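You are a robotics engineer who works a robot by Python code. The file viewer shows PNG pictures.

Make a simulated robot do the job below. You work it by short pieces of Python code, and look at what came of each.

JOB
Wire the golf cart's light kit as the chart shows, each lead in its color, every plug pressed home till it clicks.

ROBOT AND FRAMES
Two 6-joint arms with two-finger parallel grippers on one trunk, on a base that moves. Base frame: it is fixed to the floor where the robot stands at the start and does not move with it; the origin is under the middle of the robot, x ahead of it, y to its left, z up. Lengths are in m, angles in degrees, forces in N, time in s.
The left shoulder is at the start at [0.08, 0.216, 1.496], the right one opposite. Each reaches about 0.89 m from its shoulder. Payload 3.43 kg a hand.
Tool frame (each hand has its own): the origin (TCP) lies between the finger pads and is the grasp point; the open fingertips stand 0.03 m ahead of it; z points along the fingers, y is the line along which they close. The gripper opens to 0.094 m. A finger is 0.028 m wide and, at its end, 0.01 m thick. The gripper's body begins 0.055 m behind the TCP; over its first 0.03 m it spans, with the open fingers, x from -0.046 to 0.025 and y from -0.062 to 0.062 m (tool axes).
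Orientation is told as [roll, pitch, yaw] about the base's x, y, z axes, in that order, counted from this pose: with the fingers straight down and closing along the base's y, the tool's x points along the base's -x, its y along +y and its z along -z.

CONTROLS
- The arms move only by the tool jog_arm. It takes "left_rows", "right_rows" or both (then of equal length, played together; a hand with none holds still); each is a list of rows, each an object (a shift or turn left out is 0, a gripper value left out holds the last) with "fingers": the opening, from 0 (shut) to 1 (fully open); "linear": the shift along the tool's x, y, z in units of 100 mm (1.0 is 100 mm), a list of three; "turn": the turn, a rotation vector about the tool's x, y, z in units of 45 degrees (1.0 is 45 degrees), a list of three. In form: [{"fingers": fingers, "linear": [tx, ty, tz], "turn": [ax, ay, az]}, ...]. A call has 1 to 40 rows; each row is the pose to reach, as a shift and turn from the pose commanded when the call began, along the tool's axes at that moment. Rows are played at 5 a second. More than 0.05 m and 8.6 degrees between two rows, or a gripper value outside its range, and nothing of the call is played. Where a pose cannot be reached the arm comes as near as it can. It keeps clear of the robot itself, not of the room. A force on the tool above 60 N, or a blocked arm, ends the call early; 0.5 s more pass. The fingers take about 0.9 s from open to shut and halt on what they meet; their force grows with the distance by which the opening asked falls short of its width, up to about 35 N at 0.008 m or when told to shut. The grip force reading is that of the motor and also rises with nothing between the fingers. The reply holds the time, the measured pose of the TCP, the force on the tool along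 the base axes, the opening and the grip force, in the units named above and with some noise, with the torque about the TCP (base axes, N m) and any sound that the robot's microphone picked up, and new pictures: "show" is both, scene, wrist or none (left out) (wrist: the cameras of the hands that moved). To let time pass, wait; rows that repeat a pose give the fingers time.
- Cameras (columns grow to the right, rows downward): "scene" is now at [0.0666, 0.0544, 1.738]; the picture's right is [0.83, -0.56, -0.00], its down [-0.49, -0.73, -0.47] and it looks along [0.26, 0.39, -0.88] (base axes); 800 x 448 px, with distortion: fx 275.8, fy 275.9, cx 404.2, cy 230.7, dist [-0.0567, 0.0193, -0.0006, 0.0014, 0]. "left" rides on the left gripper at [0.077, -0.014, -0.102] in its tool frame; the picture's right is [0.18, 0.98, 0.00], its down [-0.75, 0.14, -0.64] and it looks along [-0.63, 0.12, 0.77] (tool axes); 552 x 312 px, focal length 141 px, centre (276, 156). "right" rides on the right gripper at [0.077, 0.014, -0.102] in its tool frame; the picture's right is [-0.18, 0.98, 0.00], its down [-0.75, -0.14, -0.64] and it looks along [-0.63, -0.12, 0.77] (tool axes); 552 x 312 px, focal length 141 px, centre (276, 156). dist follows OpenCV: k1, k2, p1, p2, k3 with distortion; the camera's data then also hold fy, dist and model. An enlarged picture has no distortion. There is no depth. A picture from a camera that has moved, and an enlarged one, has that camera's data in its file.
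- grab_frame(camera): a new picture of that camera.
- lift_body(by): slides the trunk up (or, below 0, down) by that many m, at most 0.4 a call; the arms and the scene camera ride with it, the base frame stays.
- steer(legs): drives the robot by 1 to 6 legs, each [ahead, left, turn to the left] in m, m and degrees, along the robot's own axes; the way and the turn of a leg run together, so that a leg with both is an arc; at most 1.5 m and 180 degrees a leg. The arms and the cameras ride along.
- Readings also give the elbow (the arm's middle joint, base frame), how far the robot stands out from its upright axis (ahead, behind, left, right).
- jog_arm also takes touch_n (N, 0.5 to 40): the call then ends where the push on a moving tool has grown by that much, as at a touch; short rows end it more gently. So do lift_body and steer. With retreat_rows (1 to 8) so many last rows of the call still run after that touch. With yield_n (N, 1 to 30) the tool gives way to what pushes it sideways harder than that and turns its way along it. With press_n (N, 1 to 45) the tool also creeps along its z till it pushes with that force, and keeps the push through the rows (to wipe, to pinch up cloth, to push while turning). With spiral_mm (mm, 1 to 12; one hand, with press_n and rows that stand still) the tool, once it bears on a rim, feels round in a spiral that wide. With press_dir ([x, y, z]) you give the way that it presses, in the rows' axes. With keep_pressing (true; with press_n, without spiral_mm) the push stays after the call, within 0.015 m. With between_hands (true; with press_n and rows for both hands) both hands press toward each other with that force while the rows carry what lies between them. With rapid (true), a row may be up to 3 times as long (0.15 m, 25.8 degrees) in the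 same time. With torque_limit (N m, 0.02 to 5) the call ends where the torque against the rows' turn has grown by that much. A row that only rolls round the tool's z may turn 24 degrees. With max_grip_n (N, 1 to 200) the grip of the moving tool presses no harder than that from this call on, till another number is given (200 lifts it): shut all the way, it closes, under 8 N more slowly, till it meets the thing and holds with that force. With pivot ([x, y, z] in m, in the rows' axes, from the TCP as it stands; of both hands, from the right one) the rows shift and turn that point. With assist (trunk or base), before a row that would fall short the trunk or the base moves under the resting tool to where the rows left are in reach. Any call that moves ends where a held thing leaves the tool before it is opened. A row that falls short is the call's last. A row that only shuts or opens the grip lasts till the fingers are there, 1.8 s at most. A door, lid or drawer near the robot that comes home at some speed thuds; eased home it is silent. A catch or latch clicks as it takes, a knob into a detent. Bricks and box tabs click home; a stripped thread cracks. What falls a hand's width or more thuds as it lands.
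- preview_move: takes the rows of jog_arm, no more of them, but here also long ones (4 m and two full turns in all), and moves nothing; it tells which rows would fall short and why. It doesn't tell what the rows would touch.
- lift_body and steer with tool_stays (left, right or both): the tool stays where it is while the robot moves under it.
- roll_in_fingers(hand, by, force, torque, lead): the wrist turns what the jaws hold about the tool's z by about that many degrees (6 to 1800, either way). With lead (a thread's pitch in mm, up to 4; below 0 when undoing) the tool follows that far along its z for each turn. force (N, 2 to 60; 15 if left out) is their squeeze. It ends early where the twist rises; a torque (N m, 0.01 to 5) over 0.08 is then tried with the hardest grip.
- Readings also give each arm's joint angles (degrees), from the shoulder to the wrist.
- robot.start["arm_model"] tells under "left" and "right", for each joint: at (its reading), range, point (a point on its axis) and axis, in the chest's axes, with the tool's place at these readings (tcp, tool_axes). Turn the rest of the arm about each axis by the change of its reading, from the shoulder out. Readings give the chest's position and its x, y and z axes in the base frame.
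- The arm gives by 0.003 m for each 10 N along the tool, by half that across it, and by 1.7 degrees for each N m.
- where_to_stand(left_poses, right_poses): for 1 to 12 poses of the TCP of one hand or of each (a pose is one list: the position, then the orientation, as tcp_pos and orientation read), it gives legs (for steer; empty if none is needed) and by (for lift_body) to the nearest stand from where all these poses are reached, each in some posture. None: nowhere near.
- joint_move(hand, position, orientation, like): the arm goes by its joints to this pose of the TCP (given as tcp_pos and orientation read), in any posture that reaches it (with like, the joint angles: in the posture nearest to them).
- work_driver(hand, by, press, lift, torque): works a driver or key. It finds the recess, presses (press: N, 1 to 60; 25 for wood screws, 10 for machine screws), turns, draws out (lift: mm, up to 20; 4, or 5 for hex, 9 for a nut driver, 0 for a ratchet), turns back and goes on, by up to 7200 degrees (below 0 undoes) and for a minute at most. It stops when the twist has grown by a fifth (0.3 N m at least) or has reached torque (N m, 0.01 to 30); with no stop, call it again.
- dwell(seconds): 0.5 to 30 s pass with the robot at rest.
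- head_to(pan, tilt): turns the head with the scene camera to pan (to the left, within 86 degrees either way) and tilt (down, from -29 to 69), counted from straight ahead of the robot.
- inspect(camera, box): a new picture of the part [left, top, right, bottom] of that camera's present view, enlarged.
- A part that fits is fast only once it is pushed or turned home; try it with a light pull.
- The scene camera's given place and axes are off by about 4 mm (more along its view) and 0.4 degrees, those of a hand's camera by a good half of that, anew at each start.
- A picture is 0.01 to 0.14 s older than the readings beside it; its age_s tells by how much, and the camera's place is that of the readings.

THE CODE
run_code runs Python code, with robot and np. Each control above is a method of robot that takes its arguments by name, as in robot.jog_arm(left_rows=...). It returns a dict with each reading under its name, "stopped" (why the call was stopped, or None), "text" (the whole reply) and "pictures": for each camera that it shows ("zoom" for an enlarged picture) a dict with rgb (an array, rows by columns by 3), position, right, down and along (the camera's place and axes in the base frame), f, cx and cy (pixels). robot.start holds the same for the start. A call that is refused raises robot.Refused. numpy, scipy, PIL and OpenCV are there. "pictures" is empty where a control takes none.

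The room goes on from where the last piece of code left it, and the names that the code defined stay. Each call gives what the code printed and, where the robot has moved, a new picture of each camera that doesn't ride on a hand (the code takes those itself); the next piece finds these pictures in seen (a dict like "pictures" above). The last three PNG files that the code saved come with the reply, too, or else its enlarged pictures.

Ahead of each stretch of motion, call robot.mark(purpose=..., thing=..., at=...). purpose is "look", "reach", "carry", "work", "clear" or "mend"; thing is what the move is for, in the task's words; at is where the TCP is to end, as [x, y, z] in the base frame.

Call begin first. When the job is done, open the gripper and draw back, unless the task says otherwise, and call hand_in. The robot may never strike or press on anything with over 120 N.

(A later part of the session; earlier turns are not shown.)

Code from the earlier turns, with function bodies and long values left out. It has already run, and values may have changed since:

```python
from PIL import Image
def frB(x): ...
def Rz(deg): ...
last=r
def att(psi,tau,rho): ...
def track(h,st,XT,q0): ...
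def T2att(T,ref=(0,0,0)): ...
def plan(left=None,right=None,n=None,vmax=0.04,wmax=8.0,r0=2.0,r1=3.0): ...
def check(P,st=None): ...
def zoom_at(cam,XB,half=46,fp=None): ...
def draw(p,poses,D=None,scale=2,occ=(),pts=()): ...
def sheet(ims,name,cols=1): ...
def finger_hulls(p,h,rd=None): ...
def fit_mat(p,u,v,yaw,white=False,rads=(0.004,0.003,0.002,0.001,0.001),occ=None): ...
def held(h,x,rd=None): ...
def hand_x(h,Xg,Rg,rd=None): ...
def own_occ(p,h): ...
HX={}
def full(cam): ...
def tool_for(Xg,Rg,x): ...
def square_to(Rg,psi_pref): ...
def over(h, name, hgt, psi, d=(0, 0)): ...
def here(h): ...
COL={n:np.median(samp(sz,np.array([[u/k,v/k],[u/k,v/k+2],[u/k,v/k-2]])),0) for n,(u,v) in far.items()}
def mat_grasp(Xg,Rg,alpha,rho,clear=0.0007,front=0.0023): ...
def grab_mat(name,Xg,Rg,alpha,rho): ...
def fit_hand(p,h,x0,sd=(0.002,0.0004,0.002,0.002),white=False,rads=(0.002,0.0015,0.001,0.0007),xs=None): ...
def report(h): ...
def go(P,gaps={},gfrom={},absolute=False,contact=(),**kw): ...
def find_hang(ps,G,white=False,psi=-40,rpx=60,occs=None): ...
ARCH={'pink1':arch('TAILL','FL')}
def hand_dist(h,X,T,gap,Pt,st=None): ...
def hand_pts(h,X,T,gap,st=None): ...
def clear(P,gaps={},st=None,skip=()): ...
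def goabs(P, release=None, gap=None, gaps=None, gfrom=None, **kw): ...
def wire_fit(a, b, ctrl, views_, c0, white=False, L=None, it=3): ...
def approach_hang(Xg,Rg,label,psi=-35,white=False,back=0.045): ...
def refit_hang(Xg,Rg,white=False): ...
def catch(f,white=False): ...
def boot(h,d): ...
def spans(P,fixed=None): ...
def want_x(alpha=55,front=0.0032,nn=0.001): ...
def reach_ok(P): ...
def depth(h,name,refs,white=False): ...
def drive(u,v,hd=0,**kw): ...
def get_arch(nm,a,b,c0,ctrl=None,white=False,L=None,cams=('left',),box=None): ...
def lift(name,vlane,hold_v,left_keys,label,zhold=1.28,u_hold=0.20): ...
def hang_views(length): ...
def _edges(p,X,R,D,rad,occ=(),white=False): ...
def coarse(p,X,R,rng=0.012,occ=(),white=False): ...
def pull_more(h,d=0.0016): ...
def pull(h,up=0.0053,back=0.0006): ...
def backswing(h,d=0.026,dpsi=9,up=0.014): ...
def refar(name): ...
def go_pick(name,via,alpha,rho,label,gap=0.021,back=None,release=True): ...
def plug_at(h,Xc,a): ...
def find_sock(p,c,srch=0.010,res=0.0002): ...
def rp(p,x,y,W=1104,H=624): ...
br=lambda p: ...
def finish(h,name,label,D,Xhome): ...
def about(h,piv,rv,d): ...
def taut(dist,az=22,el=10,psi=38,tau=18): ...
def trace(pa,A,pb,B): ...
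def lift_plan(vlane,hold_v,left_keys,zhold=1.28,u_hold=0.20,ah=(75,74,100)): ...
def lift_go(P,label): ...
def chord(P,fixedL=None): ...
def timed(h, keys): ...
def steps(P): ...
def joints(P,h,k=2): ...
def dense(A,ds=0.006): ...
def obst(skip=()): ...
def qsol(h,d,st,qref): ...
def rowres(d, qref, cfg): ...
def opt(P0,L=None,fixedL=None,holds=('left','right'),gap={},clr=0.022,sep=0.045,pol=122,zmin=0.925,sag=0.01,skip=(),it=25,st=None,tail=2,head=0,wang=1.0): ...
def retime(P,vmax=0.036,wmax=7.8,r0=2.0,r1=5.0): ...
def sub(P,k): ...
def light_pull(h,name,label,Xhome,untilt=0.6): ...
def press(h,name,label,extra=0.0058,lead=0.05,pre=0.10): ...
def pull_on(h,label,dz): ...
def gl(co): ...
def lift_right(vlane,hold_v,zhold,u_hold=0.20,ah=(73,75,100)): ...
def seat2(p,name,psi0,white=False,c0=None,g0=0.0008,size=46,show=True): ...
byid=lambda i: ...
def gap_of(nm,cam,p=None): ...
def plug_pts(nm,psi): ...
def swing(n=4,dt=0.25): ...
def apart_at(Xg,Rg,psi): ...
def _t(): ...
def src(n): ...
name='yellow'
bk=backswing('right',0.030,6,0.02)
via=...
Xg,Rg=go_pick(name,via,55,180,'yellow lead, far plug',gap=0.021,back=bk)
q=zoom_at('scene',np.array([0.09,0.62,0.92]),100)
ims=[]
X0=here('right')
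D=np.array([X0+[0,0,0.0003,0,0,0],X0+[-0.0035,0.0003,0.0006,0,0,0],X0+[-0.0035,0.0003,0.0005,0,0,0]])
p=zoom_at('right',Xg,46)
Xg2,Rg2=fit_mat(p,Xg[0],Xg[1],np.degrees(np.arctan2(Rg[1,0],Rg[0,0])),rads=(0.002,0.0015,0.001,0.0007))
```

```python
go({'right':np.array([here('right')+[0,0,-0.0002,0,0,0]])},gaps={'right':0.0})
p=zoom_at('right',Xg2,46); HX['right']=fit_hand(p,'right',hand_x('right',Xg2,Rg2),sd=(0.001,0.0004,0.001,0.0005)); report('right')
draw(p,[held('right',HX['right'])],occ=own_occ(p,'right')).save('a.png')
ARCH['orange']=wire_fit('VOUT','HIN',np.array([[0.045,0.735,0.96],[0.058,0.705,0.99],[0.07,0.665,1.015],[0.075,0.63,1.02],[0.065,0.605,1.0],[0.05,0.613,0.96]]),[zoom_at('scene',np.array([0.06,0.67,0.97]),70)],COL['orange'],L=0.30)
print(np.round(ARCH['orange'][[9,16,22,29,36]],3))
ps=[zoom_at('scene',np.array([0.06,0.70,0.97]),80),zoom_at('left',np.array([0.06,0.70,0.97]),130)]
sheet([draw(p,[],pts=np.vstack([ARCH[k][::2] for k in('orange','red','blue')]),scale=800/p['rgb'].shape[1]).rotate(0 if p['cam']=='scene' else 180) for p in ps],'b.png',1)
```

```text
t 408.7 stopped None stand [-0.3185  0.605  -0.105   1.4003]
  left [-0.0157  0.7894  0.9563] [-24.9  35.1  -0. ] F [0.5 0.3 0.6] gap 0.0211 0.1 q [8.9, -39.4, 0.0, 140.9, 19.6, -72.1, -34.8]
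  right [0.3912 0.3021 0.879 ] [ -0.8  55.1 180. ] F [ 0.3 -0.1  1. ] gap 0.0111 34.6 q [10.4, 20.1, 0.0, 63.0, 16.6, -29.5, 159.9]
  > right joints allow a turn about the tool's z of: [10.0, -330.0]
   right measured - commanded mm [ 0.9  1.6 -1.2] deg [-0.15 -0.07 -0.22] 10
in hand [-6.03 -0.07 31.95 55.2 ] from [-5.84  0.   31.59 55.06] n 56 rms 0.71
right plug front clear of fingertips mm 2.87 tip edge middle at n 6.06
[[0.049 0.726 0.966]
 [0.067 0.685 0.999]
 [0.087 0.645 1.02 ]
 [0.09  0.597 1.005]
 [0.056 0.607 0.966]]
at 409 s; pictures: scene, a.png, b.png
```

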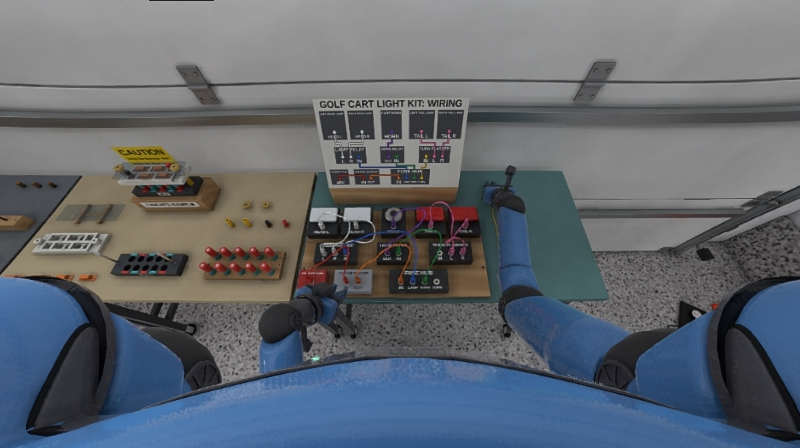

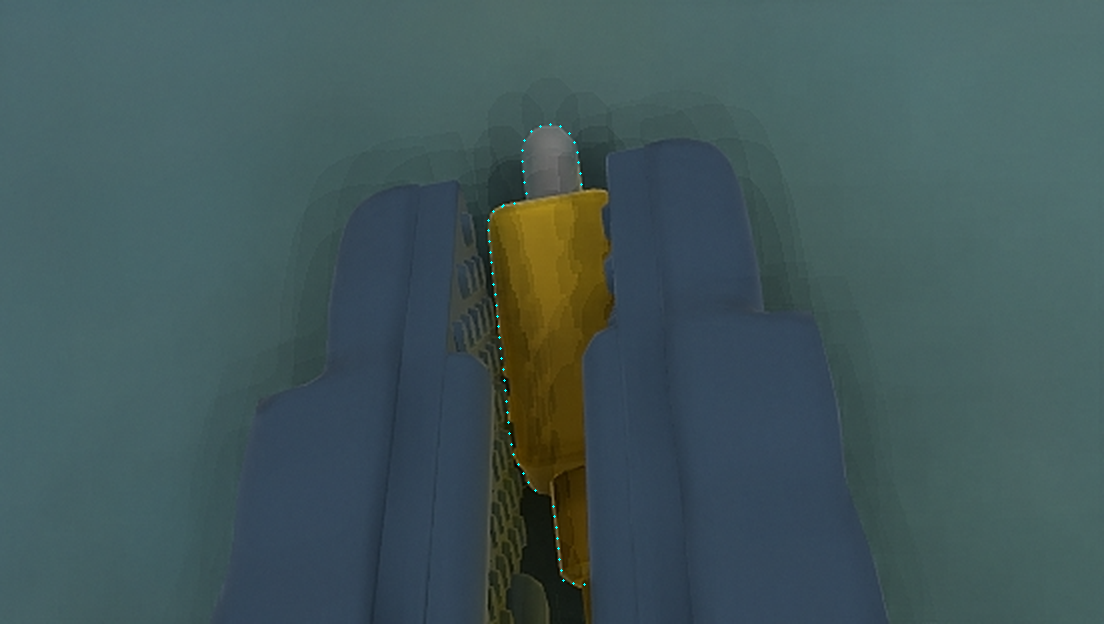

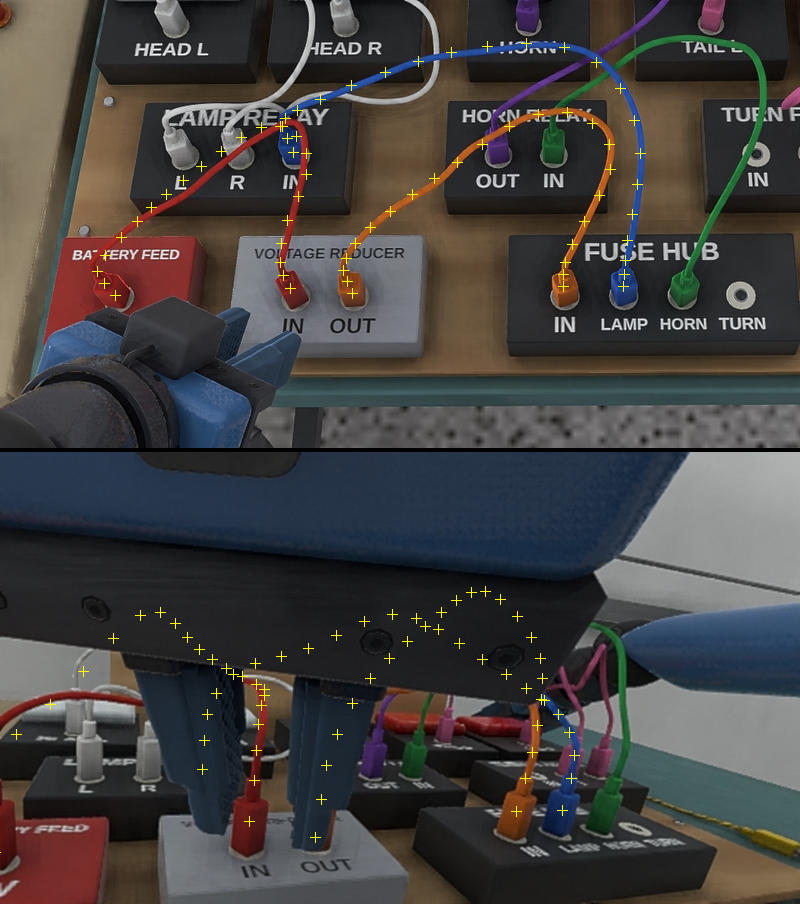

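```python
X=here('right')
Rk=[(X[:3]+[-0.007,0,0.055],X[3:]+[0,0,-2]),((0.268,0.298,1.14),(39,69,127)),((0.23,0.298,1.245),(58,75,108)),((0.205,0.298,1.29),(66,75,100))]
Lk=[((-0.002,0.778,0.992),(-27,31,0)),((0.04,0.75,1.04),(-30,30,0)),((0.10,0.69,1.08),(-34,37,0)),((0.14,0.61,1.098),(-39,43,0)),((0.155,0.525,1.098),(-43,44,0))]
P=plan(left=Lk,right=Rk,vmax=0.031,r1=8); check(P); joints(P,'left'); joints(P,'right'); clear(P,{'left':0.044}); steps(P)
for v0 in (0.605,0.57,0.53,0.49,0.445):
    st=(-0.317,v0,0,1.40); d=P['left'][-1].copy(); d[1]+=v0-0.605; r_=P['right'][-1]
    print(v0,{k:round(hand_dist('left',d[:3],att(*d[3:]),0.044,A_,st)[0]*1000) for k,A_ in ARCH.items() if k in('pink1','pink2','green','purple')},hand_dist('left',d[:3],att(*d[3:]),0.044,hand_pts('right',r_[:3],att(*r_[3:]),0.011,st),st))
print(reach_ok(P))
```

```text
left 23 rows; margin -0.9 max step 6.3 end [-34.  10.   0. 125.   6. -91.  -6.]
right 23 rows; margin 5.4 max step 10.3 end [  37.   33.    0.  109.   90. -110.   60.]
[[   8  -38    0  142   18  -75  -33]
 [   2  -32    0  146   14  -87  -26]
 [  -3  -23    0  148   13  -97  -21]
 [  -8  -15    0  147   12 -103  -17]
 [ -11   -9    0  145   12 -103  -15]
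 [ -15   -5    0  142   12 -101  -13]
 [ -20   -1    0  139   11  -98  -11]
 [ -24    3    0  134   10  -95  -10]
 [ -29    6    0  130    8  -93   -8]
 [ -32    8    0  127    7  -92   -7]
 [ -34    9    0  125    6  -91   -6]
 [ -34   10    0  125    6  -91   -6]]
[[  10   20    0   65   15  -31  161]
 [  11   17    0   79   12  -42  162]
 [  13   14    0   92   20  -52  146]
 [  17   12    0   99   30  -59  126]
 [  22   12    0  104   41  -67  107]
 [  26   13    0  107   50  -75   91]
 [  30   15    0  109   60  -85   79]
 [  33   20    0  109   69  -94   70]
 [  35   25    0  109   79 -100   64]
 [  36   30    0  109   85 -106   61]
 [  36   32    0  109   89 -109   60]
 [  37   33    0  109   90 -110   60]]
   hands apart 219 mm motor row 22
   left path 0.383 steps mm [7, 16, 21, 21, 21, 21, 21, 21, 21, 21, 21, 21, 21, 21, 21, 20, 17, 15, 12, 9, 7, 4, 2] deg [1, 2, 2, 1, 1, 1, 1, 2, 2, 2, 2, 2, 2, 2, 1, 1, 1, 1, 1, 0, 0, 0, 0]
   right path 0.457 steps mm [11, 24, 30, 30, 28, 22, 20, 19, 19, 19, 19, 20, 22, 26, 27, 26, 24, 21, 17, 14, 10, 6, 2] deg [0, 1, 2, 5, 8, 8, 8, 8, 8, 8, 8, 8, 8, 8, 8, 7, 6, 5, 4, 3, 2, 1, 1]
0.605 {'pink1': 49, 'pink2': 74, 'purple': 78, 'green': 57} (np.float64(0.21910101344922026), 'motor')
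0.57 {'pink1': 35, 'pink2': 74, 'purple': 90, 'green': 72} (np.float64(0.19046936196168301), 'motor')
0.53 {'pink1': 40, 'pink2': 84, 'purple': 115, 'green': 82} (np.float64(0.16086224583055814), 'motor')
0.49 {'pink1': 65, 'pink2': 99, 'purple': 142, 'green': 77} (np.float64(0.1366512942417415), 'motor')
0.445 {'pink1': 98, 'pink2': 103, 'purple': 173, 'green': 94} (np.float64(0.11432699487243446), 'motor')
left hand would fall short: row 4, 5, 6 (row 4: joint 3 at its end (1 is at the shoulder); short by 0.012 m and 0.0 degrees; another posture of the arm reaches the last pose; with assist the robot looks for a place from which the rows are in reach)
False
at 409 s; pictures: scene
```

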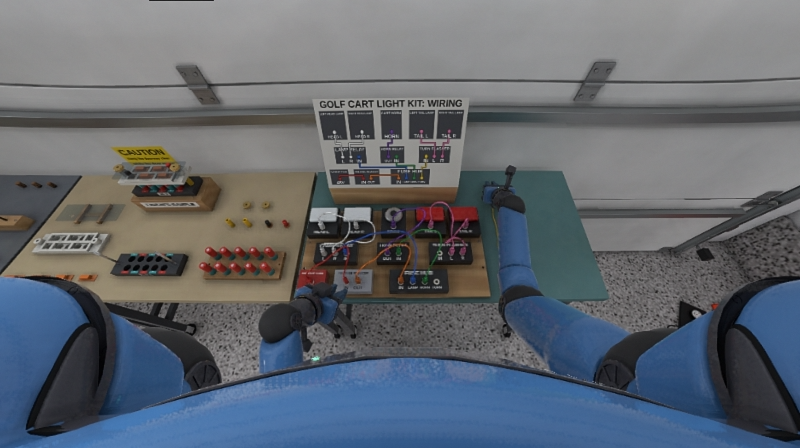

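```python
Lk=[((0.002,0.782,0.988),(-31,27,0)),((0.048,0.755,1.032),(-35,25,0)),((0.108,0.69,1.075),(-38,33,0)),((0.143,0.61,1.098),(-41,42,0)),((0.155,0.525,1.10),(-43,44,0))]
P=plan(left=Lk,right=Rk,vmax=0.031,r1=8); check(P); joints(P,'left'); clear(P,{'left':0.044}); print(reach_ok(P))
```

```text
left 23 rows; margin 1.8 max step 9.5 end [-34.  10.   0. 125.   6. -91.  -6.]
right 23 rows; margin 5.4 max step 10.3 end [  37.   33.    0.  109.   90. -110.   60.]
[[   8  -38    0  142   19  -76  -34]
 [   3  -28    0  145   15  -94  -30]
 [  -1  -19    0  145   14 -104  -26]
 [  -6  -10    0  143   13 -110  -23]
 [ -10   -5    0  142   14 -109  -19]
 [ -14   -2    0  139   14 -106  -17]
 [ -18    1    0  137   13 -102  -14]
 [ -23    4    0  134   12  -97  -12]
 [ -28    6    0  130    9  -94   -9]
 [ -32    8    0  127    8  -92   -8]
 [ -34   10    0  125    6  -91   -6]
 [ -34   10    0  125    6  -91   -6]]
   left to red 27 mm fingers row 3 | end 177 forearm
   left to orange 28 mm tips row 9 | end 71 camera
   hands apart 218 mm motor row 22
every row is in reach
True
at 409 s; pictures: scene
```

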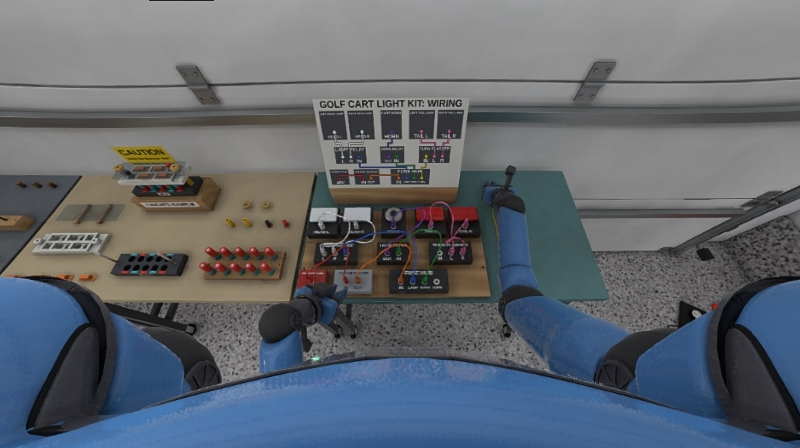

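```python
lift_go(P,'yellow lead')
G,ps=hang_views(0.353); print(swing())
fs=full('scene'); Image.fromarray(fs['rgb']).crop((330,80,600,330)).resize((810,750),Image.LANCZOS).save('b.png')
for u0,v0 in ((-0.317,0.44),(-0.35,0.44),(-0.37,0.44)):
    st=(u0,v0,0,1.40); print(u0,v0)
    for h,X,a in (('left',(0.05,0.40,0.99),(0,35,0)),('left',(0.04,0.455,0.97),(22,35,0)),('left',(0.11,0.49,0.925),(28,35,0)),('left',(0.23,0.28,0.99),(-40,35,0)),('left',(0.02,0.47,1.08),(10,35,0)),('right',(0.025,0.502,0.925),(38,35,0)),('right',(0.205,0.298,1.29),(66,75,100))):
        print('   ',h,X,a,track(h,st,[(np.array(X),att(*a))],last[h+'_joint angles']).round())
```

```text
every row is in reach
t 414.3 stopped None stand [-0.3183  0.6049 -0.105   1.4003]
  left [0.1559 0.523  1.0985] [-43.1  44.   -0.3] F [-0.8 -0.4  0.4] gap 0.044 0.1 q [-34.4, 10.1, 0.0, 124.4, 5.9, -90.9, -5.8]
  right [0.2052 0.2982 1.2885] [ 66.   75.3 100.2] F [-0.5 -0.7  0.3] gap 0.0111 34.4 q [36.8, 32.7, 0.0, 108.9, 90.7, -109.5, 60.2]
  > left joints allow a turn about the tool's z of: [160.0, -170.0]
  > right joints allow a turn about the tool's z of: [110.0, -230.0]
   left measured - commanded mm [ 0.3 -1.2 -0.9] deg [-0.08  0.05  0.05] 2
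   right measured - commanded mm [ 0.1  0.4 -1.2] deg [ 0.28  0.05 -0.02] 11
guess [0.2349 0.2597 0.9725]
[[424.2, 338.2], [410.6, 306.9], [405.2, 274.1], [401.5, 251.4]]
-0.317 0.44
    left (0.05, 0.4, 0.99) (0, 35, 0) [[-56.  -4.   0. 123. -29. -97.  47.]]
    left (0.04, 0.455, 0.97) (22, 35, 0) [[ -55.   -7.    0.  122.  -35. -104.   65.]]
    left (0.11, 0.49, 0.925) (28, 35, 0) [[-42.  -4.   0. 110. -33. -93.  64.]]
    left (0.23, 0.28, 0.99) (-40, 35, 0) [[-38.  22.   0.  89.   1. -76.  -1.]]
    left (0.02, 0.47, 1.08) (10, 35, 0) [[ -56.   -4.    0.  142.  -36. -117.   43.]]
    right (0.025, 0.502, 0.925) (38, 35, 0) [[-50. -14.   0. 120.  -7. -72.  13.]]
    right (0.205, 0.298, 1.29) (66, 75, 100) [[ 17.  25.   0. 125.  76. -99.  70.]]
-0.35 0.44
    left (0.05, 0.4, 0.99) (0, 35, 0) [[-52.  -1.   0. 120. -27. -95.  44.]]
    left (0.04, 0.455, 0.97) (22, 35, 0) [[ -51.   -4.    0.  119.  -34. -101.   62.]]
    left (0.11, 0.49, 0.925) (28, 35, 0) [[-39.   0.   0. 106. -32. -91.  62.]]
    left (0.23, 0.28, 0.99) (-40, 35, 0) [[-36.  27.   0.  82.   2. -73.  -4.]]
    left (0.02, 0.47, 1.08) (10, 35, 0) [[ -50.   -1.    0.  139.  -33. -114.   39.]]
    right (0.025, 0.502, 0.925) (38, 35, 0) [[-45. -10.   0. 117.  -4. -72.   7.]]
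    right (0.205, 0.298, 1.29) (66, 75, 100) [[ 15.  28.   0. 119.  74. -98.  67.]]
-0.37 0.44
    left (0.05, 0.4, 0.99) (0, 35, 0) [[-49.   1.   0. 118. -26. -94.  42.]]
    left (0.04, 0.455, 0.97) (22, 35, 0) [[ -48.   -2.    0.  117.  -33. -100.   60.]]
    left (0.11, 0.49, 0.925) (28, 35, 0) [[-37.   3.   0. 103. -31. -90.  60.]]
    left (0.23, 0.28, 0.99) (-40, 35, 0) [[-35.  29.   0.  77.   3. -72.  -5.]]
    left (0.02, 0.47, 1.08) (10, 35, 0) [[ -47.    1.    0.  137.  -31. -113.   38.]]
    right (0.025, 0.502, 0.925) (38, 35, 0) [[-43.  -8.   0. 115.  -3. -72.   5.]]
    right (0.205, 0.298, 1.29) (66, 75, 100) [[ 15.  30.   0. 114.  74. -97.  65.]]
at 419 s; pictures: scene, a.png, b.png
```

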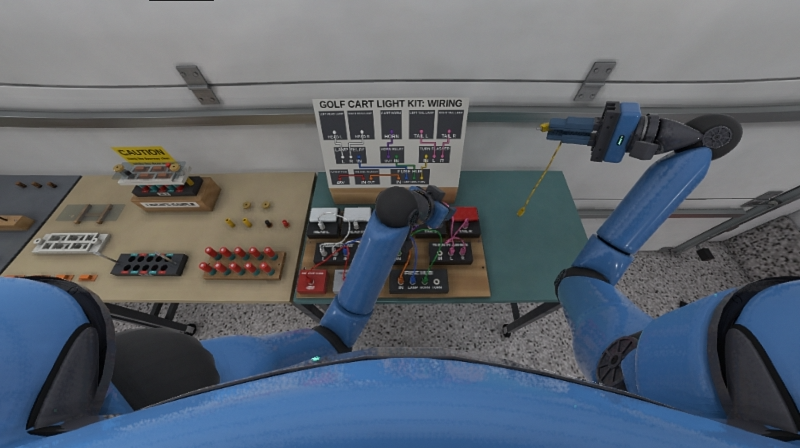

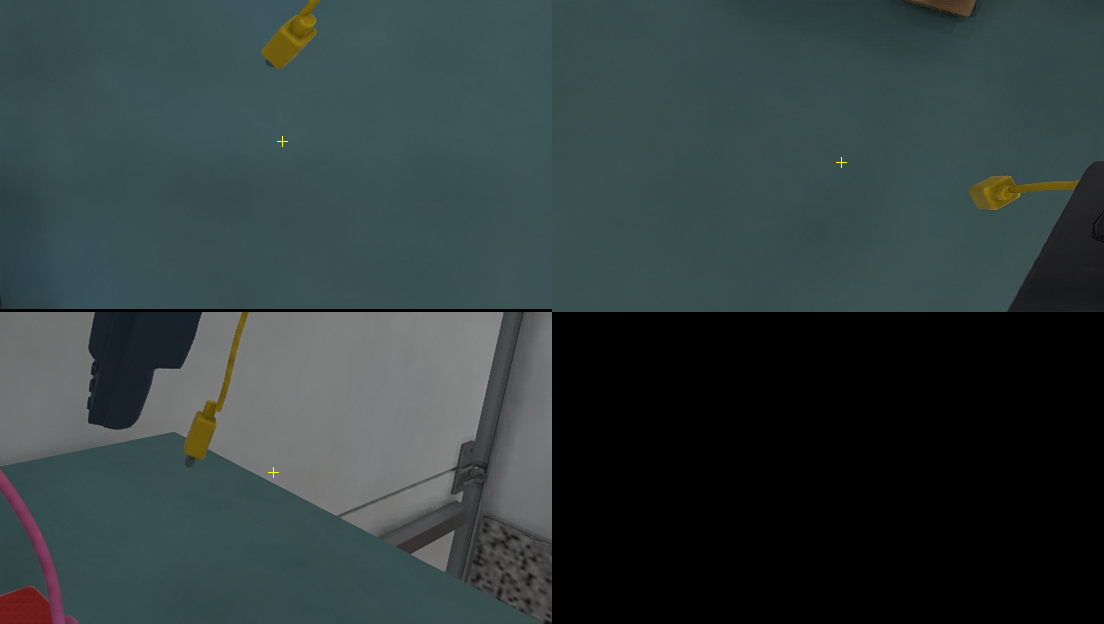

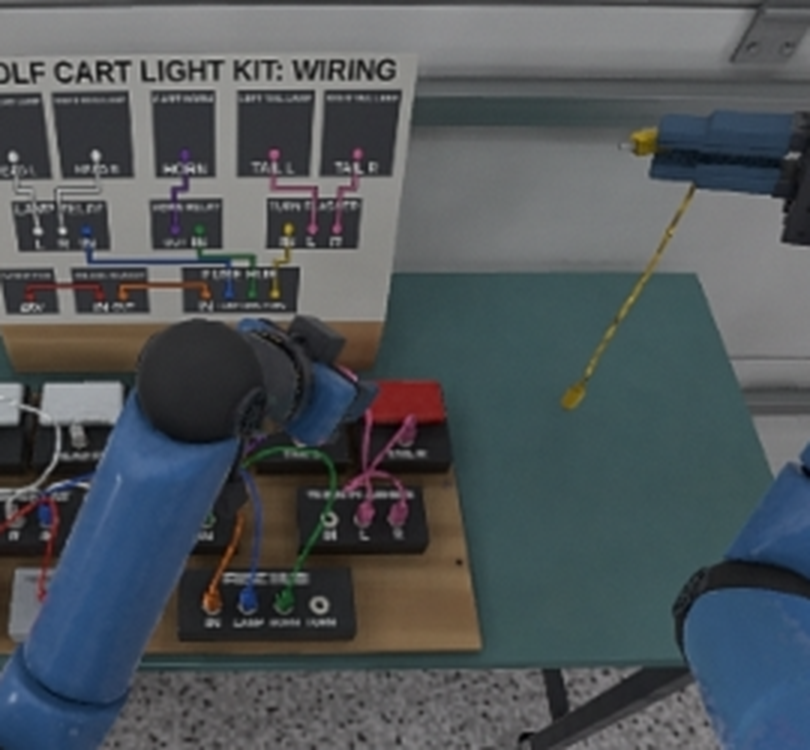

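```python
robot.mark(purpose='reach',thing='yellow lead, hanging plug',at=frB(here('left')[:3]+[-0.04,-0.165,0]).tolist())
rr=drive(-0.358,0.44,tool_stays='right')
G,ps=hang_views(0.353); print(swing(6))
```

```text
t 423.6 stopped None stand [-0.357   0.4487  0.0762  1.4004]
  left [0.1171 0.37   1.1003] [-42.9  44.   -0.2] F [-0.3  0.5 -0.2] gap 0.044 0.0 q [-34.3, 10.2, 0.0, 124.5, 6.0, -91.0, -5.8]
  right [0.206  0.3082 1.2887] [ 66.1  75.2 100.2] F [ 0.6 -0.6 -0.3] gap 0.0111 34.8 q [15.0, 28.7, 0.0, 117.0, 74.3, -97.2, 66.0]
guess [0.2357 0.2697 0.9727]
[[402.8, 204.6], [402.8, 204.5], [402.8, 204.5], [402.8, 204.5], [402.8, 204.5], [402.8, 204.5]]
at 424 s; pictures: scene, a.png
```

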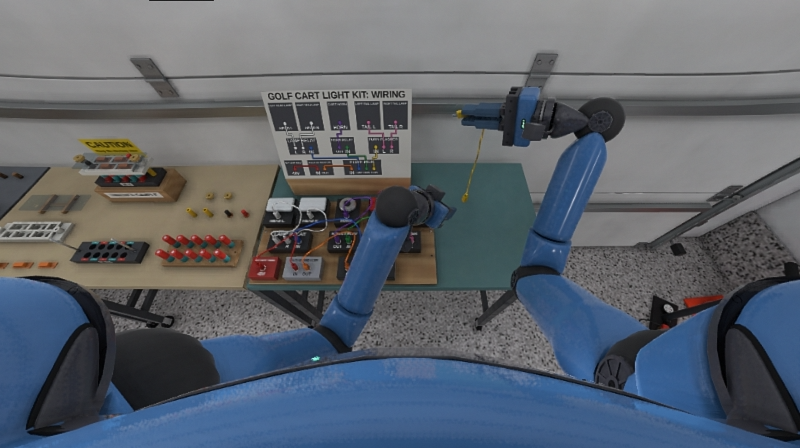

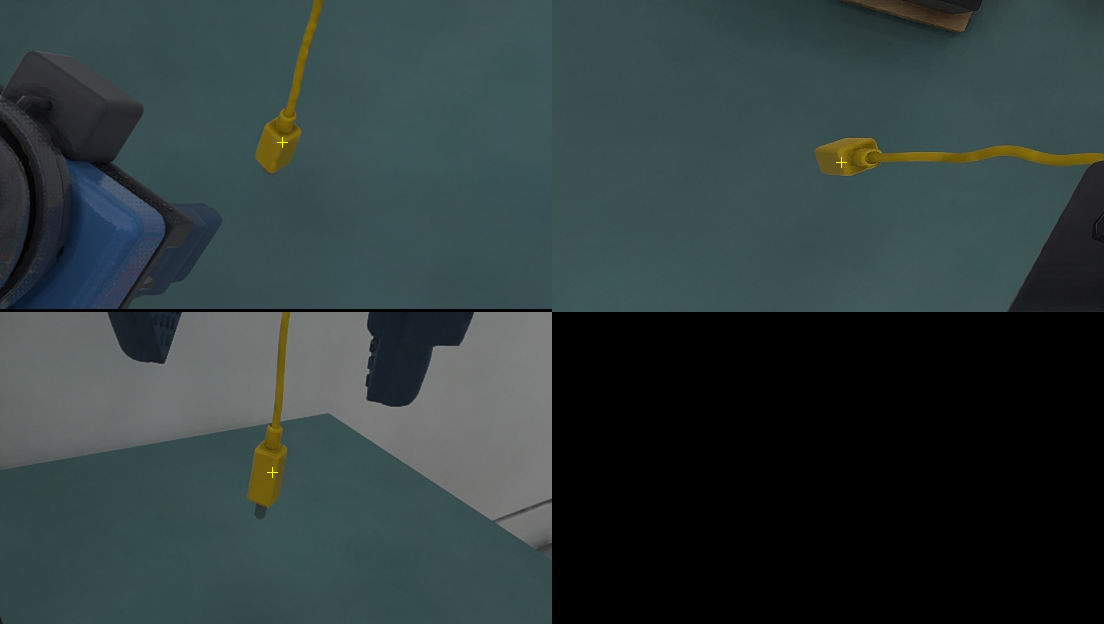

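```python
Xg,Rg=find_hang(ps,G,rpx=70); print(Xg,Rg.round(3)); 
for psi in (-40,-10):
    Rq=square_to(Rg,psi); Xp,Tp=tool_for(Xg,Rq,want_x()); print(psi,Xp,T2att(Tp,(psi,35,0)),apart_at(Xg,Rg,psi))
```

```text
blob [0.2368 0.2721 0.9719] [0.8 0.7 0.2]
plug [0.2366 0.2716 0.9708] axis [ 0.032  0.013 -0.999] face -54.7 n [69, 67, 97] rms 0.3 off [0.9 1.  0.3 0.9]
plug [0.2366 0.2716 0.9708] axis [ 0.032  0.013 -0.999] face -54.7 n [69, 67, 97] rms 0.3 off [0.9 1.  0.3 0.9]
plug [0.2369 0.2714 0.9712] axis [ 0.073 -0.014 -0.997] face 8.0 n [57, 49, 96] rms 0.87 off [ 0.4 -0.3  0.2  0.2]
[0.2366 0.2716 0.9708] [[ 0.032 -0.815 -0.578]
 [ 0.013 -0.578  0.816]
 [-0.999 -0.034 -0.008]]
-40 [0.2254 0.2861 0.9937] [-51.9788  35.5147   3.3153] ((np.float64(0.08092553945671278), 'forearm'), array([[-34.,  28.,   0.,  80.,  11., -74., -22.]]))
-10 [0.2254 0.2861 0.9937] [-51.9788  35.5147   3.3153] ((np.float64(0.08092553945671278), 'forearm'), array([[-34.,  28.,   0.,  80.,  11., -74., -22.]]))
at 424 s; pictures: b.png
```

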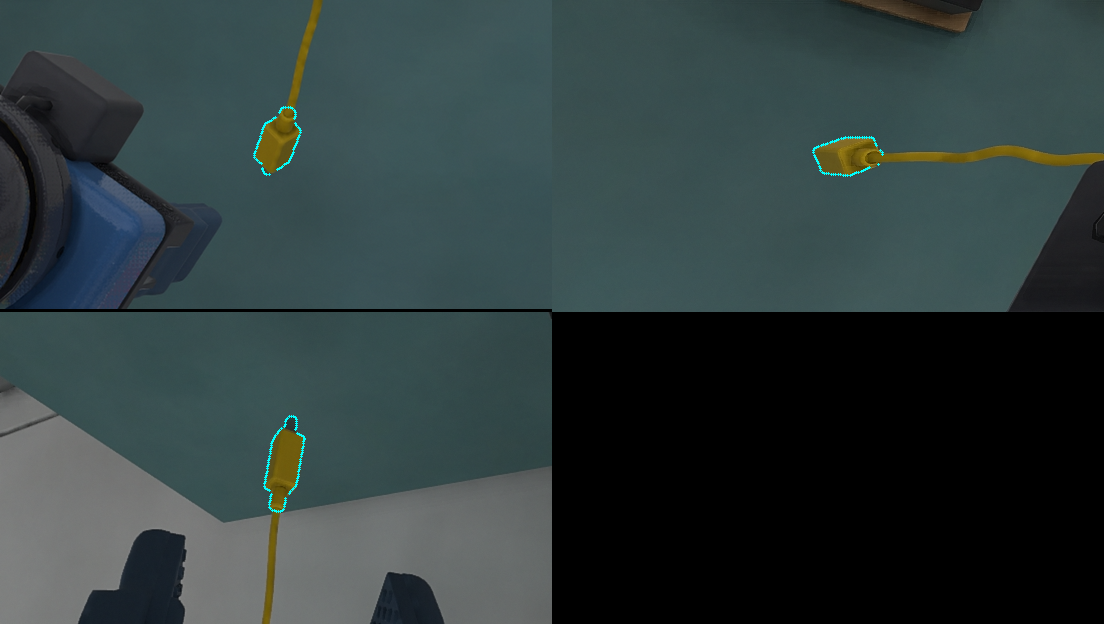

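```python
for dps in (0,12):
    Rq=Rz(dps)@square_to(Rg,-40); Xp,Tp=tool_for(Xg,Rq,want_x()); ap=T2att(Tp,(-40,35,0)); ap[2]=np.clip(ap[2],-3,3); print(Xp,ap)
    P=plan(left=[((0.155,0.342,1.055),(ap[0]*0.4-43*0.6,41,1)),(Xp+Rq[:,2]*0.036+[0,0,0.010],ap),(Xp,ap)],vmax=0.03); check(P); clear(P); steps(P)
```

```text
[0.2254 0.2861 0.9937] [-51.9788  35.5147   3.    ]
left 9 rows; margin 24.2 max step 7.6 end [-34.  28.   0.  80.  11. -74. -21.]
   hands apart 81 mm forearm row 8
   left path 0.18 steps mm [9, 21, 27, 27, 27, 27, 22, 14, 5] deg [1, 2, 2, 3, 4, 3, 0, 0, 0]
[0.2226 0.2835 0.9937] [-39.9788  35.5147   3.    ]
left 9 rows; margin 24.1 max step 7.1 end [-37.  27.   0.  82.   2. -73.  -6.]
   hands apart 81 mm forearm row 8
   left path 0.177 steps mm [9, 21, 27, 27, 27, 26, 22, 14, 5] deg [0, 1, 1, 2, 3, 2, 0, 0, 0]
at 424 s; pictures: none, as the robot has not moved
```

```python
Rq=square_to(Rg,-40); Xp,Tp=tool_for(Xg,Rq,want_x()); ap=T2att(Tp,(-40,35,0)); ap[2]=np.clip(ap[2],-3,3)
P=plan(left=[((0.155,0.342,1.055),(ap[0]*0.4-43*0.6,41,1)),(Xp+Rq[:,2]*0.036+[0,0,0.010],ap),(Xp,ap)],vmax=0.028,r1=4)
robot.mark(purpose='reach',thing='yellow lead, hanging plug',at=frB(Xp).tolist()); goabs(P)
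f=refit_hang(Xg,Rq); f=refit_hang(f[0],f[1]); print(want_x()*1000)
```

```text
t 426.2 stopped None stand [-0.3574  0.449   0.0762  1.4004]
  left [0.2247 0.2844 0.993 ] [-51.9  35.5   3. ] F [-0.3 -0.3  0.1] gap 0.044 0.0 q [-33.7, 28.0, 0.0, 79.8, 10.9, -73.9, -21.1]
  right [0.2058 0.3086 1.2888] [ 66.1  75.2 100.2] F [-0.3 -0.4  0.2] gap 0.0111 35.1 q [15.0, 28.7, 0.0, 117.0, 74.3, -97.2, 66.0]
  > left joints allow a turn about the tool's z of: [150.0, -190.0]
   left measured - commanded mm [-0.4 -0.9 -0.4] deg [-0.   -0.02  0.05] 2
plug [0.2365 0.2706 0.971 ] axis [ 0.039  0.01  -0.999] face -55.0 n [100] rms 0.51 off []
plug in tool mm [-1.9  0.8 28.5] slant 55.3
plug [0.2365 0.2705 0.971 ] axis [ 0.038  0.011 -0.999] face -55.2 n [100] rms 0.49 off []
plug in tool mm [-2.   0.8 28.6] slant 55.2
[-1.6623  0.     29.3695 55.    ]
at 426 s; pictures: scene, a.png
```

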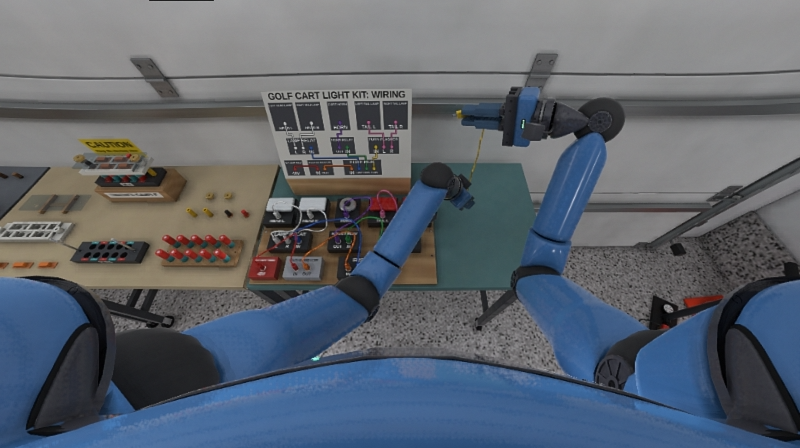

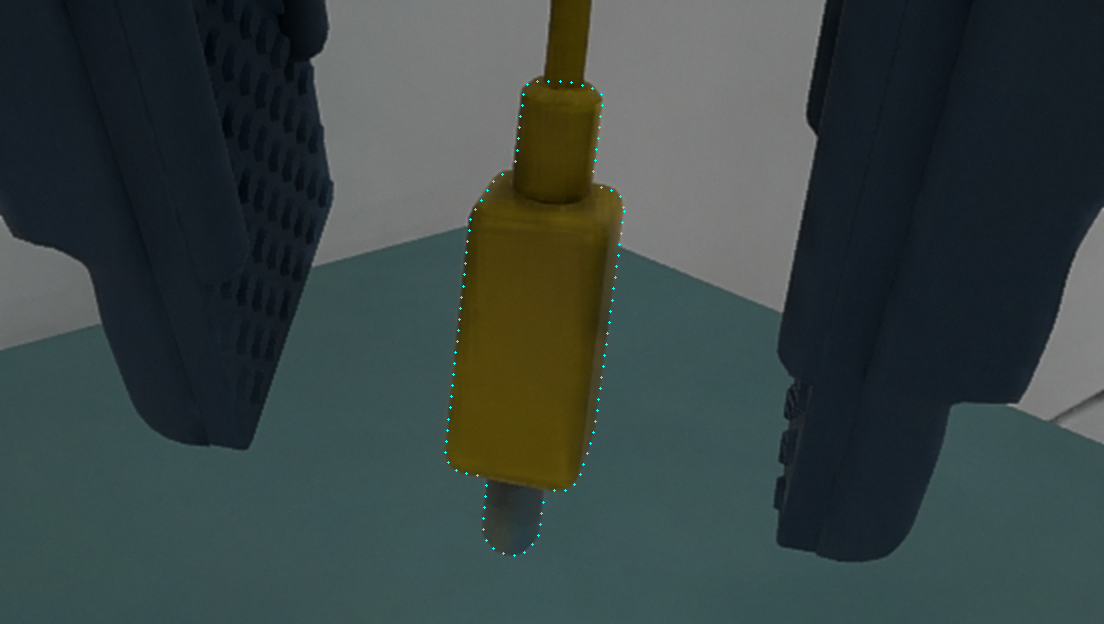

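```python
print(catch(f)); print(HX)
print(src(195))
```

```text
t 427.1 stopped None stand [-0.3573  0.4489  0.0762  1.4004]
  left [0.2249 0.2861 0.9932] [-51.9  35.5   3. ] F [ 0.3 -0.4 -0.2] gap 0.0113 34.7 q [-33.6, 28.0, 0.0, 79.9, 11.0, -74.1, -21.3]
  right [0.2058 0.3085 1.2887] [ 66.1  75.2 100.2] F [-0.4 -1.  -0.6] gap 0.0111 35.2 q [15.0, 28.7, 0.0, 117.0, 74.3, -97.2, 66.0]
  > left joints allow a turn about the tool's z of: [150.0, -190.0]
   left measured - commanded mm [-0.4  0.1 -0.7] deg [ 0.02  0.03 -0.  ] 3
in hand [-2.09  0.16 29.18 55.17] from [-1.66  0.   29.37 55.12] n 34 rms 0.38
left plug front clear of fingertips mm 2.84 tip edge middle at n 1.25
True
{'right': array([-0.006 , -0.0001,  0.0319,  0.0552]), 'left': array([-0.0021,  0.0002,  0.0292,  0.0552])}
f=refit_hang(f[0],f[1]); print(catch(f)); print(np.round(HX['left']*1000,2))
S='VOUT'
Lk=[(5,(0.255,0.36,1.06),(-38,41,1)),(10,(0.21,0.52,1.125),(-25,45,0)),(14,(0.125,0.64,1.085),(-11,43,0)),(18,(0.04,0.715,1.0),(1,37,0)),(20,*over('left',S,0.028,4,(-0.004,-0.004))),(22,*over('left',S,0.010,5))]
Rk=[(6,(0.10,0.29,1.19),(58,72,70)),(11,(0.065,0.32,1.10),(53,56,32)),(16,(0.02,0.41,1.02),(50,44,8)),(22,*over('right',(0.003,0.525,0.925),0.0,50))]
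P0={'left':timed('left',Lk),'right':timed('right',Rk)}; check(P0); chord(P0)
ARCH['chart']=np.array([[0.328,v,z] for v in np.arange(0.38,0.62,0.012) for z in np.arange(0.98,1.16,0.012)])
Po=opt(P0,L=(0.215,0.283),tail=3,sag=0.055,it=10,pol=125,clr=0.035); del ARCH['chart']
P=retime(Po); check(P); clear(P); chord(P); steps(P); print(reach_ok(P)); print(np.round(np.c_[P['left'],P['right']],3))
at 427 s; pictures: scene, b.png
```

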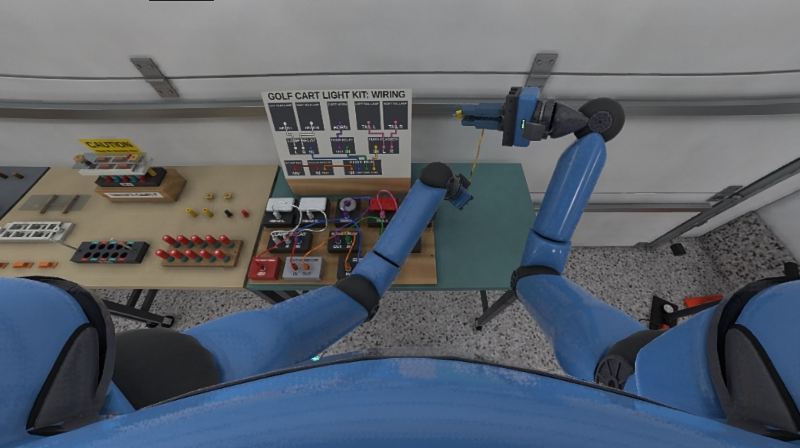

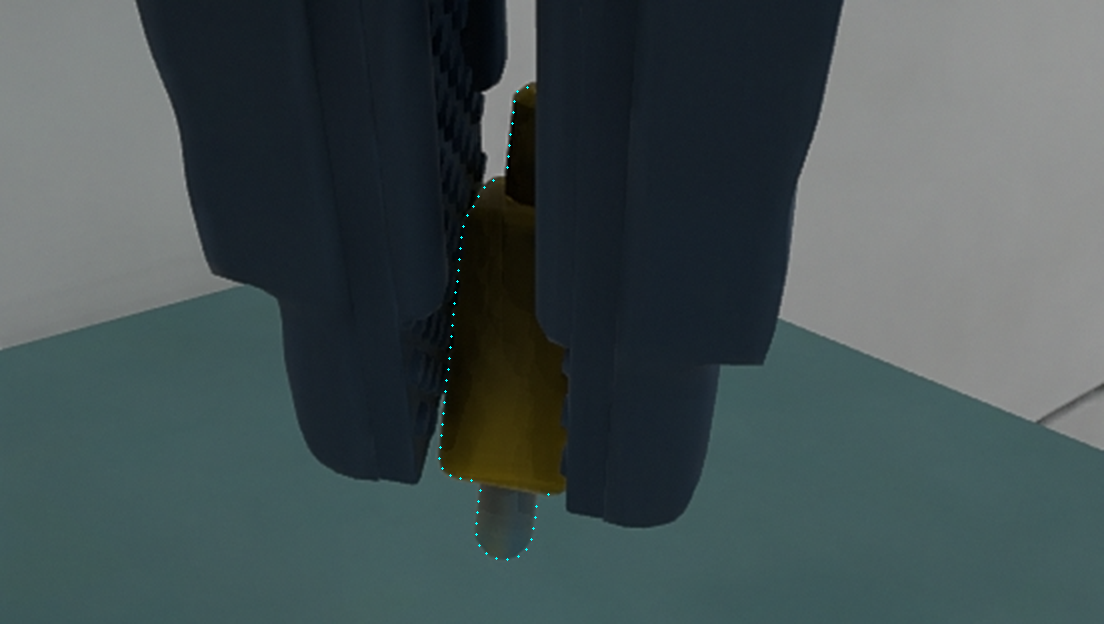

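```python
S='FIN'
for k in ('pink1','pink2','green'): print(k,np.round(ARCH[k][::4],3).tolist())
Lk=[(5,(0.16,0.305,1.0),(-32,35,1)),(10,(0.085,0.365,0.99),(-4,35,0)),(14,(0.058,0.432,0.97),(17,35,0)),(17,*over('left',S,0.024,24,(-0.048,-0.024))),(19,*over('left',S,0.018,26,(-0.034,-0.016)))]
Rk=[(6,(0.19,0.27,1.23),(62,70,68)),(12,(0.15,0.25,1.15),(58,54,28)),(19,(0.10,0.265,1.06),(55,36,0))]
P0={'left':timed('left',Lk),'right':timed('right',Rk)}; check(P0); chord(P0); clear(P0)
Po=opt(P0,L=(0.20,0.283),tail=2,sag=0.03,it=10,pol=125,clr=0.025)
P=retime(Po); check(P); clear(P); chord(P); steps(P); print(reach_ok(P)); print(np.round(np.c_[P['left'],P['right']],3))
```

```text
pink1 [[0.226, 0.526, 0.894], [0.226, 0.526, 0.931], [0.226, 0.53, 0.961], [0.226, 0.532, 0.99], [0.223, 0.525, 1.02], [0.212, 0.507, 1.04], [0.195, 0.485, 1.033], [0.18, 0.477, 1.01], [0.165, 0.478, 0.985], [0.147, 0.475, 0.962], [0.135, 0.469, 0.938], [0.133, 0.468, 0.904]]
pink2 [[0.226, 0.416, 0.894], [0.225, 0.416, 0.93], [0.213, 0.427, 0.95], [0.189, 0.442, 0.96], [0.164, 0.457, 0.961], [0.142, 0.476, 0.963], [0.127, 0.496, 0.974], [0.126, 0.487, 0.991], [0.132, 0.463, 0.991], [0.136, 0.449, 0.963], [0.134, 0.437, 0.937], [0.133, 0.434, 0.904], [0.119, 0.498, 0.977]]
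green [[0.132, 0.626, 0.894], [0.132, 0.626, 0.931], [0.133, 0.616, 0.963], [0.144, 0.595, 0.985], [0.149, 0.565, 1.002], [0.136, 0.536, 1.018], [0.11, 0.52, 1.021], [0.086, 0.522, 1.006], [0.068, 0.534, 0.984], [0.052, 0.544, 0.963], [0.044, 0.55, 0.938], [0.042, 0.551, 0.904]]
left 19 rows; margin 16.8 max step 7.0 end [-43.   0.   0. 111. -32. -96.  61.]
right 19 rows; margin 2.9 max step 7.8 end [  12.    3.    0.  129.   36. -112.  -48.]
   chord (mm, from boot axis, azimuth +left) [(286, 91, -76), (277, 96, -81), (266, 103, -87), (255, 111, -94), (246, 119, -102), (240, 127, -110), (237, 136, -120), (235, 145, -133), (234, 154, -152), (233, 160, -180), (234, 162, 144), (238, 158, 113), (241, 152, 93), (240, 145, 78), (237, 138, 66), (235, 130, 56), (232, 124, 49), (230, 120, 43), (230, 119, 40)]
   left to pink1 21 mm tips row 18 | end 21 tips
   left to green 30 mm body row 18 | end 30 body
   hands apart 81 mm forearm row 0
opt cost 28.8 worst [0.0, 0.0, 0.0, 0.0, 0.0, 0.0, 0.0, 0.1, 0.2, 0.2, 0.0, 0.0, 0.0, 0.0, 0.0, 0.0, 0.0, 0.0, 1.0, 0.0, 0.3, 0.7, 0.0, 0.0]
left 18 rows; margin 13.6 max step 7.2 end [-43.   0.   0. 111. -32. -96.  61.]
right 18 rows; margin 2.7 max step 12.6 end [  12.    3.    0.  129.   36. -112.  -48.]
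   left to pink1 21 mm tips row 17 | end 21 tips
   left to pink2 25 mm tips row 11 | end 32 fingers
   left to green 30 mm body row 17 | end 30 body
   hands apart 42 mm forearm row 4
   chord (mm, from boot axis, azimuth +left) [(286, 91, -73), (270, 98, -72), (250, 106, -69), (230, 113, -63), (215, 119, -54), (204, 124, -41), (200, 126, -26), (199, 126, -10), (199, 125, 5), (199, 125, 18), (197, 125, 30), (198, 123, 39), (202, 122, 45), (209, 120, 47), (217, 120, 47), (226, 120, 44), (231, 120, 41), (230, 119, 40)]
   left path 0.316 steps mm [4, 9, 11, 12, 13, 15, 18, 23, 26, 32, 33, 27, 24, 22, 19, 15, 10, 4] deg [3, 6, 7, 6, 6, 6, 6, 7, 7, 6, 6, 5, 4, 3, 2, 1, 1, 0]
   right path 0.378 steps mm [12, 27, 35, 35, 35, 35, 35, 34, 26, 16, 11, 11, 17, 18, 15, 7, 2, 3] deg [2, 5, 6, 6, 6, 6, 7, 8, 8, 8, 8, 8, 8, 7, 5, 4, 2, 0]
every row is in reach
True
[[  0.223   0.289   0.992 -49.471  35.837   2.78    0.197   0.305   1.282  66.052  74.408  97.898]
 [  0.218   0.297   0.99  -44.101  36.682   2.289   0.178   0.297   1.264  65.957  72.534  92.865]
 [  0.215   0.307   0.991 -38.144  37.692   1.702   0.155   0.287   1.239  65.812  70.356  86.924]
 [  0.214   0.318   0.993 -32.842  38.532   1.137   0.132   0.279   1.213  65.552  68.329  81.228]
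 [  0.212   0.33    0.998 -27.776  39.145   0.567   0.109   0.272   1.187  65.069  66.329  75.489]
 [  0.21    0.343   1.005 -22.615  39.488  -0.027   0.087   0.265   1.16   64.249  64.259  69.439]
 [  0.205   0.358   1.013 -17.034  39.507  -0.667   0.066   0.258   1.132  62.92   62.042  62.703]
 [  0.193   0.376   1.022 -10.789  39.106  -1.351   0.049   0.251   1.103  60.968  59.546  54.858]
 [  0.173   0.391   1.028  -4.738  38.308  -1.934   0.039   0.242   1.081  59.207  56.796  46.912]
 [  0.145   0.406   1.029   1.126  37.179  -2.373   0.039   0.232   1.068  57.55   54.29   38.841]
 [  0.114   0.417   1.026   6.556  35.992  -2.555   0.045   0.227   1.061  56.446  51.887  30.938]
 [  0.09    0.428   1.018  11.516  35.245  -2.354   0.056   0.229   1.058  55.812  49.303  23.316]
 [  0.076   0.441   1.005  16.234  35.044  -1.776   0.07    0.237   1.057  55.189  46.449  15.779]
 [  0.07    0.455   0.989  20.218  35.029  -1.063   0.084   0.249   1.058  54.722  43.442   9.216]
 [  0.07    0.466   0.973  23.144  35.023  -0.444   0.096   0.258   1.06   54.428  40.543   4.427]
 [  0.074   0.473   0.96   24.73   34.896  -0.107   0.101   0.263   1.063  54.838  37.88    1.888]
 [  0.078   0.477   0.952  25.654  34.804   0.03    0.102   0.265   1.063  55.161  36.182   0.467]
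 [  0.082   0.478   0.952  26.     34.825   0.      0.1     0.265   1.06   55.     36.      0.   ]]
at 427 s; pictures: scene
```

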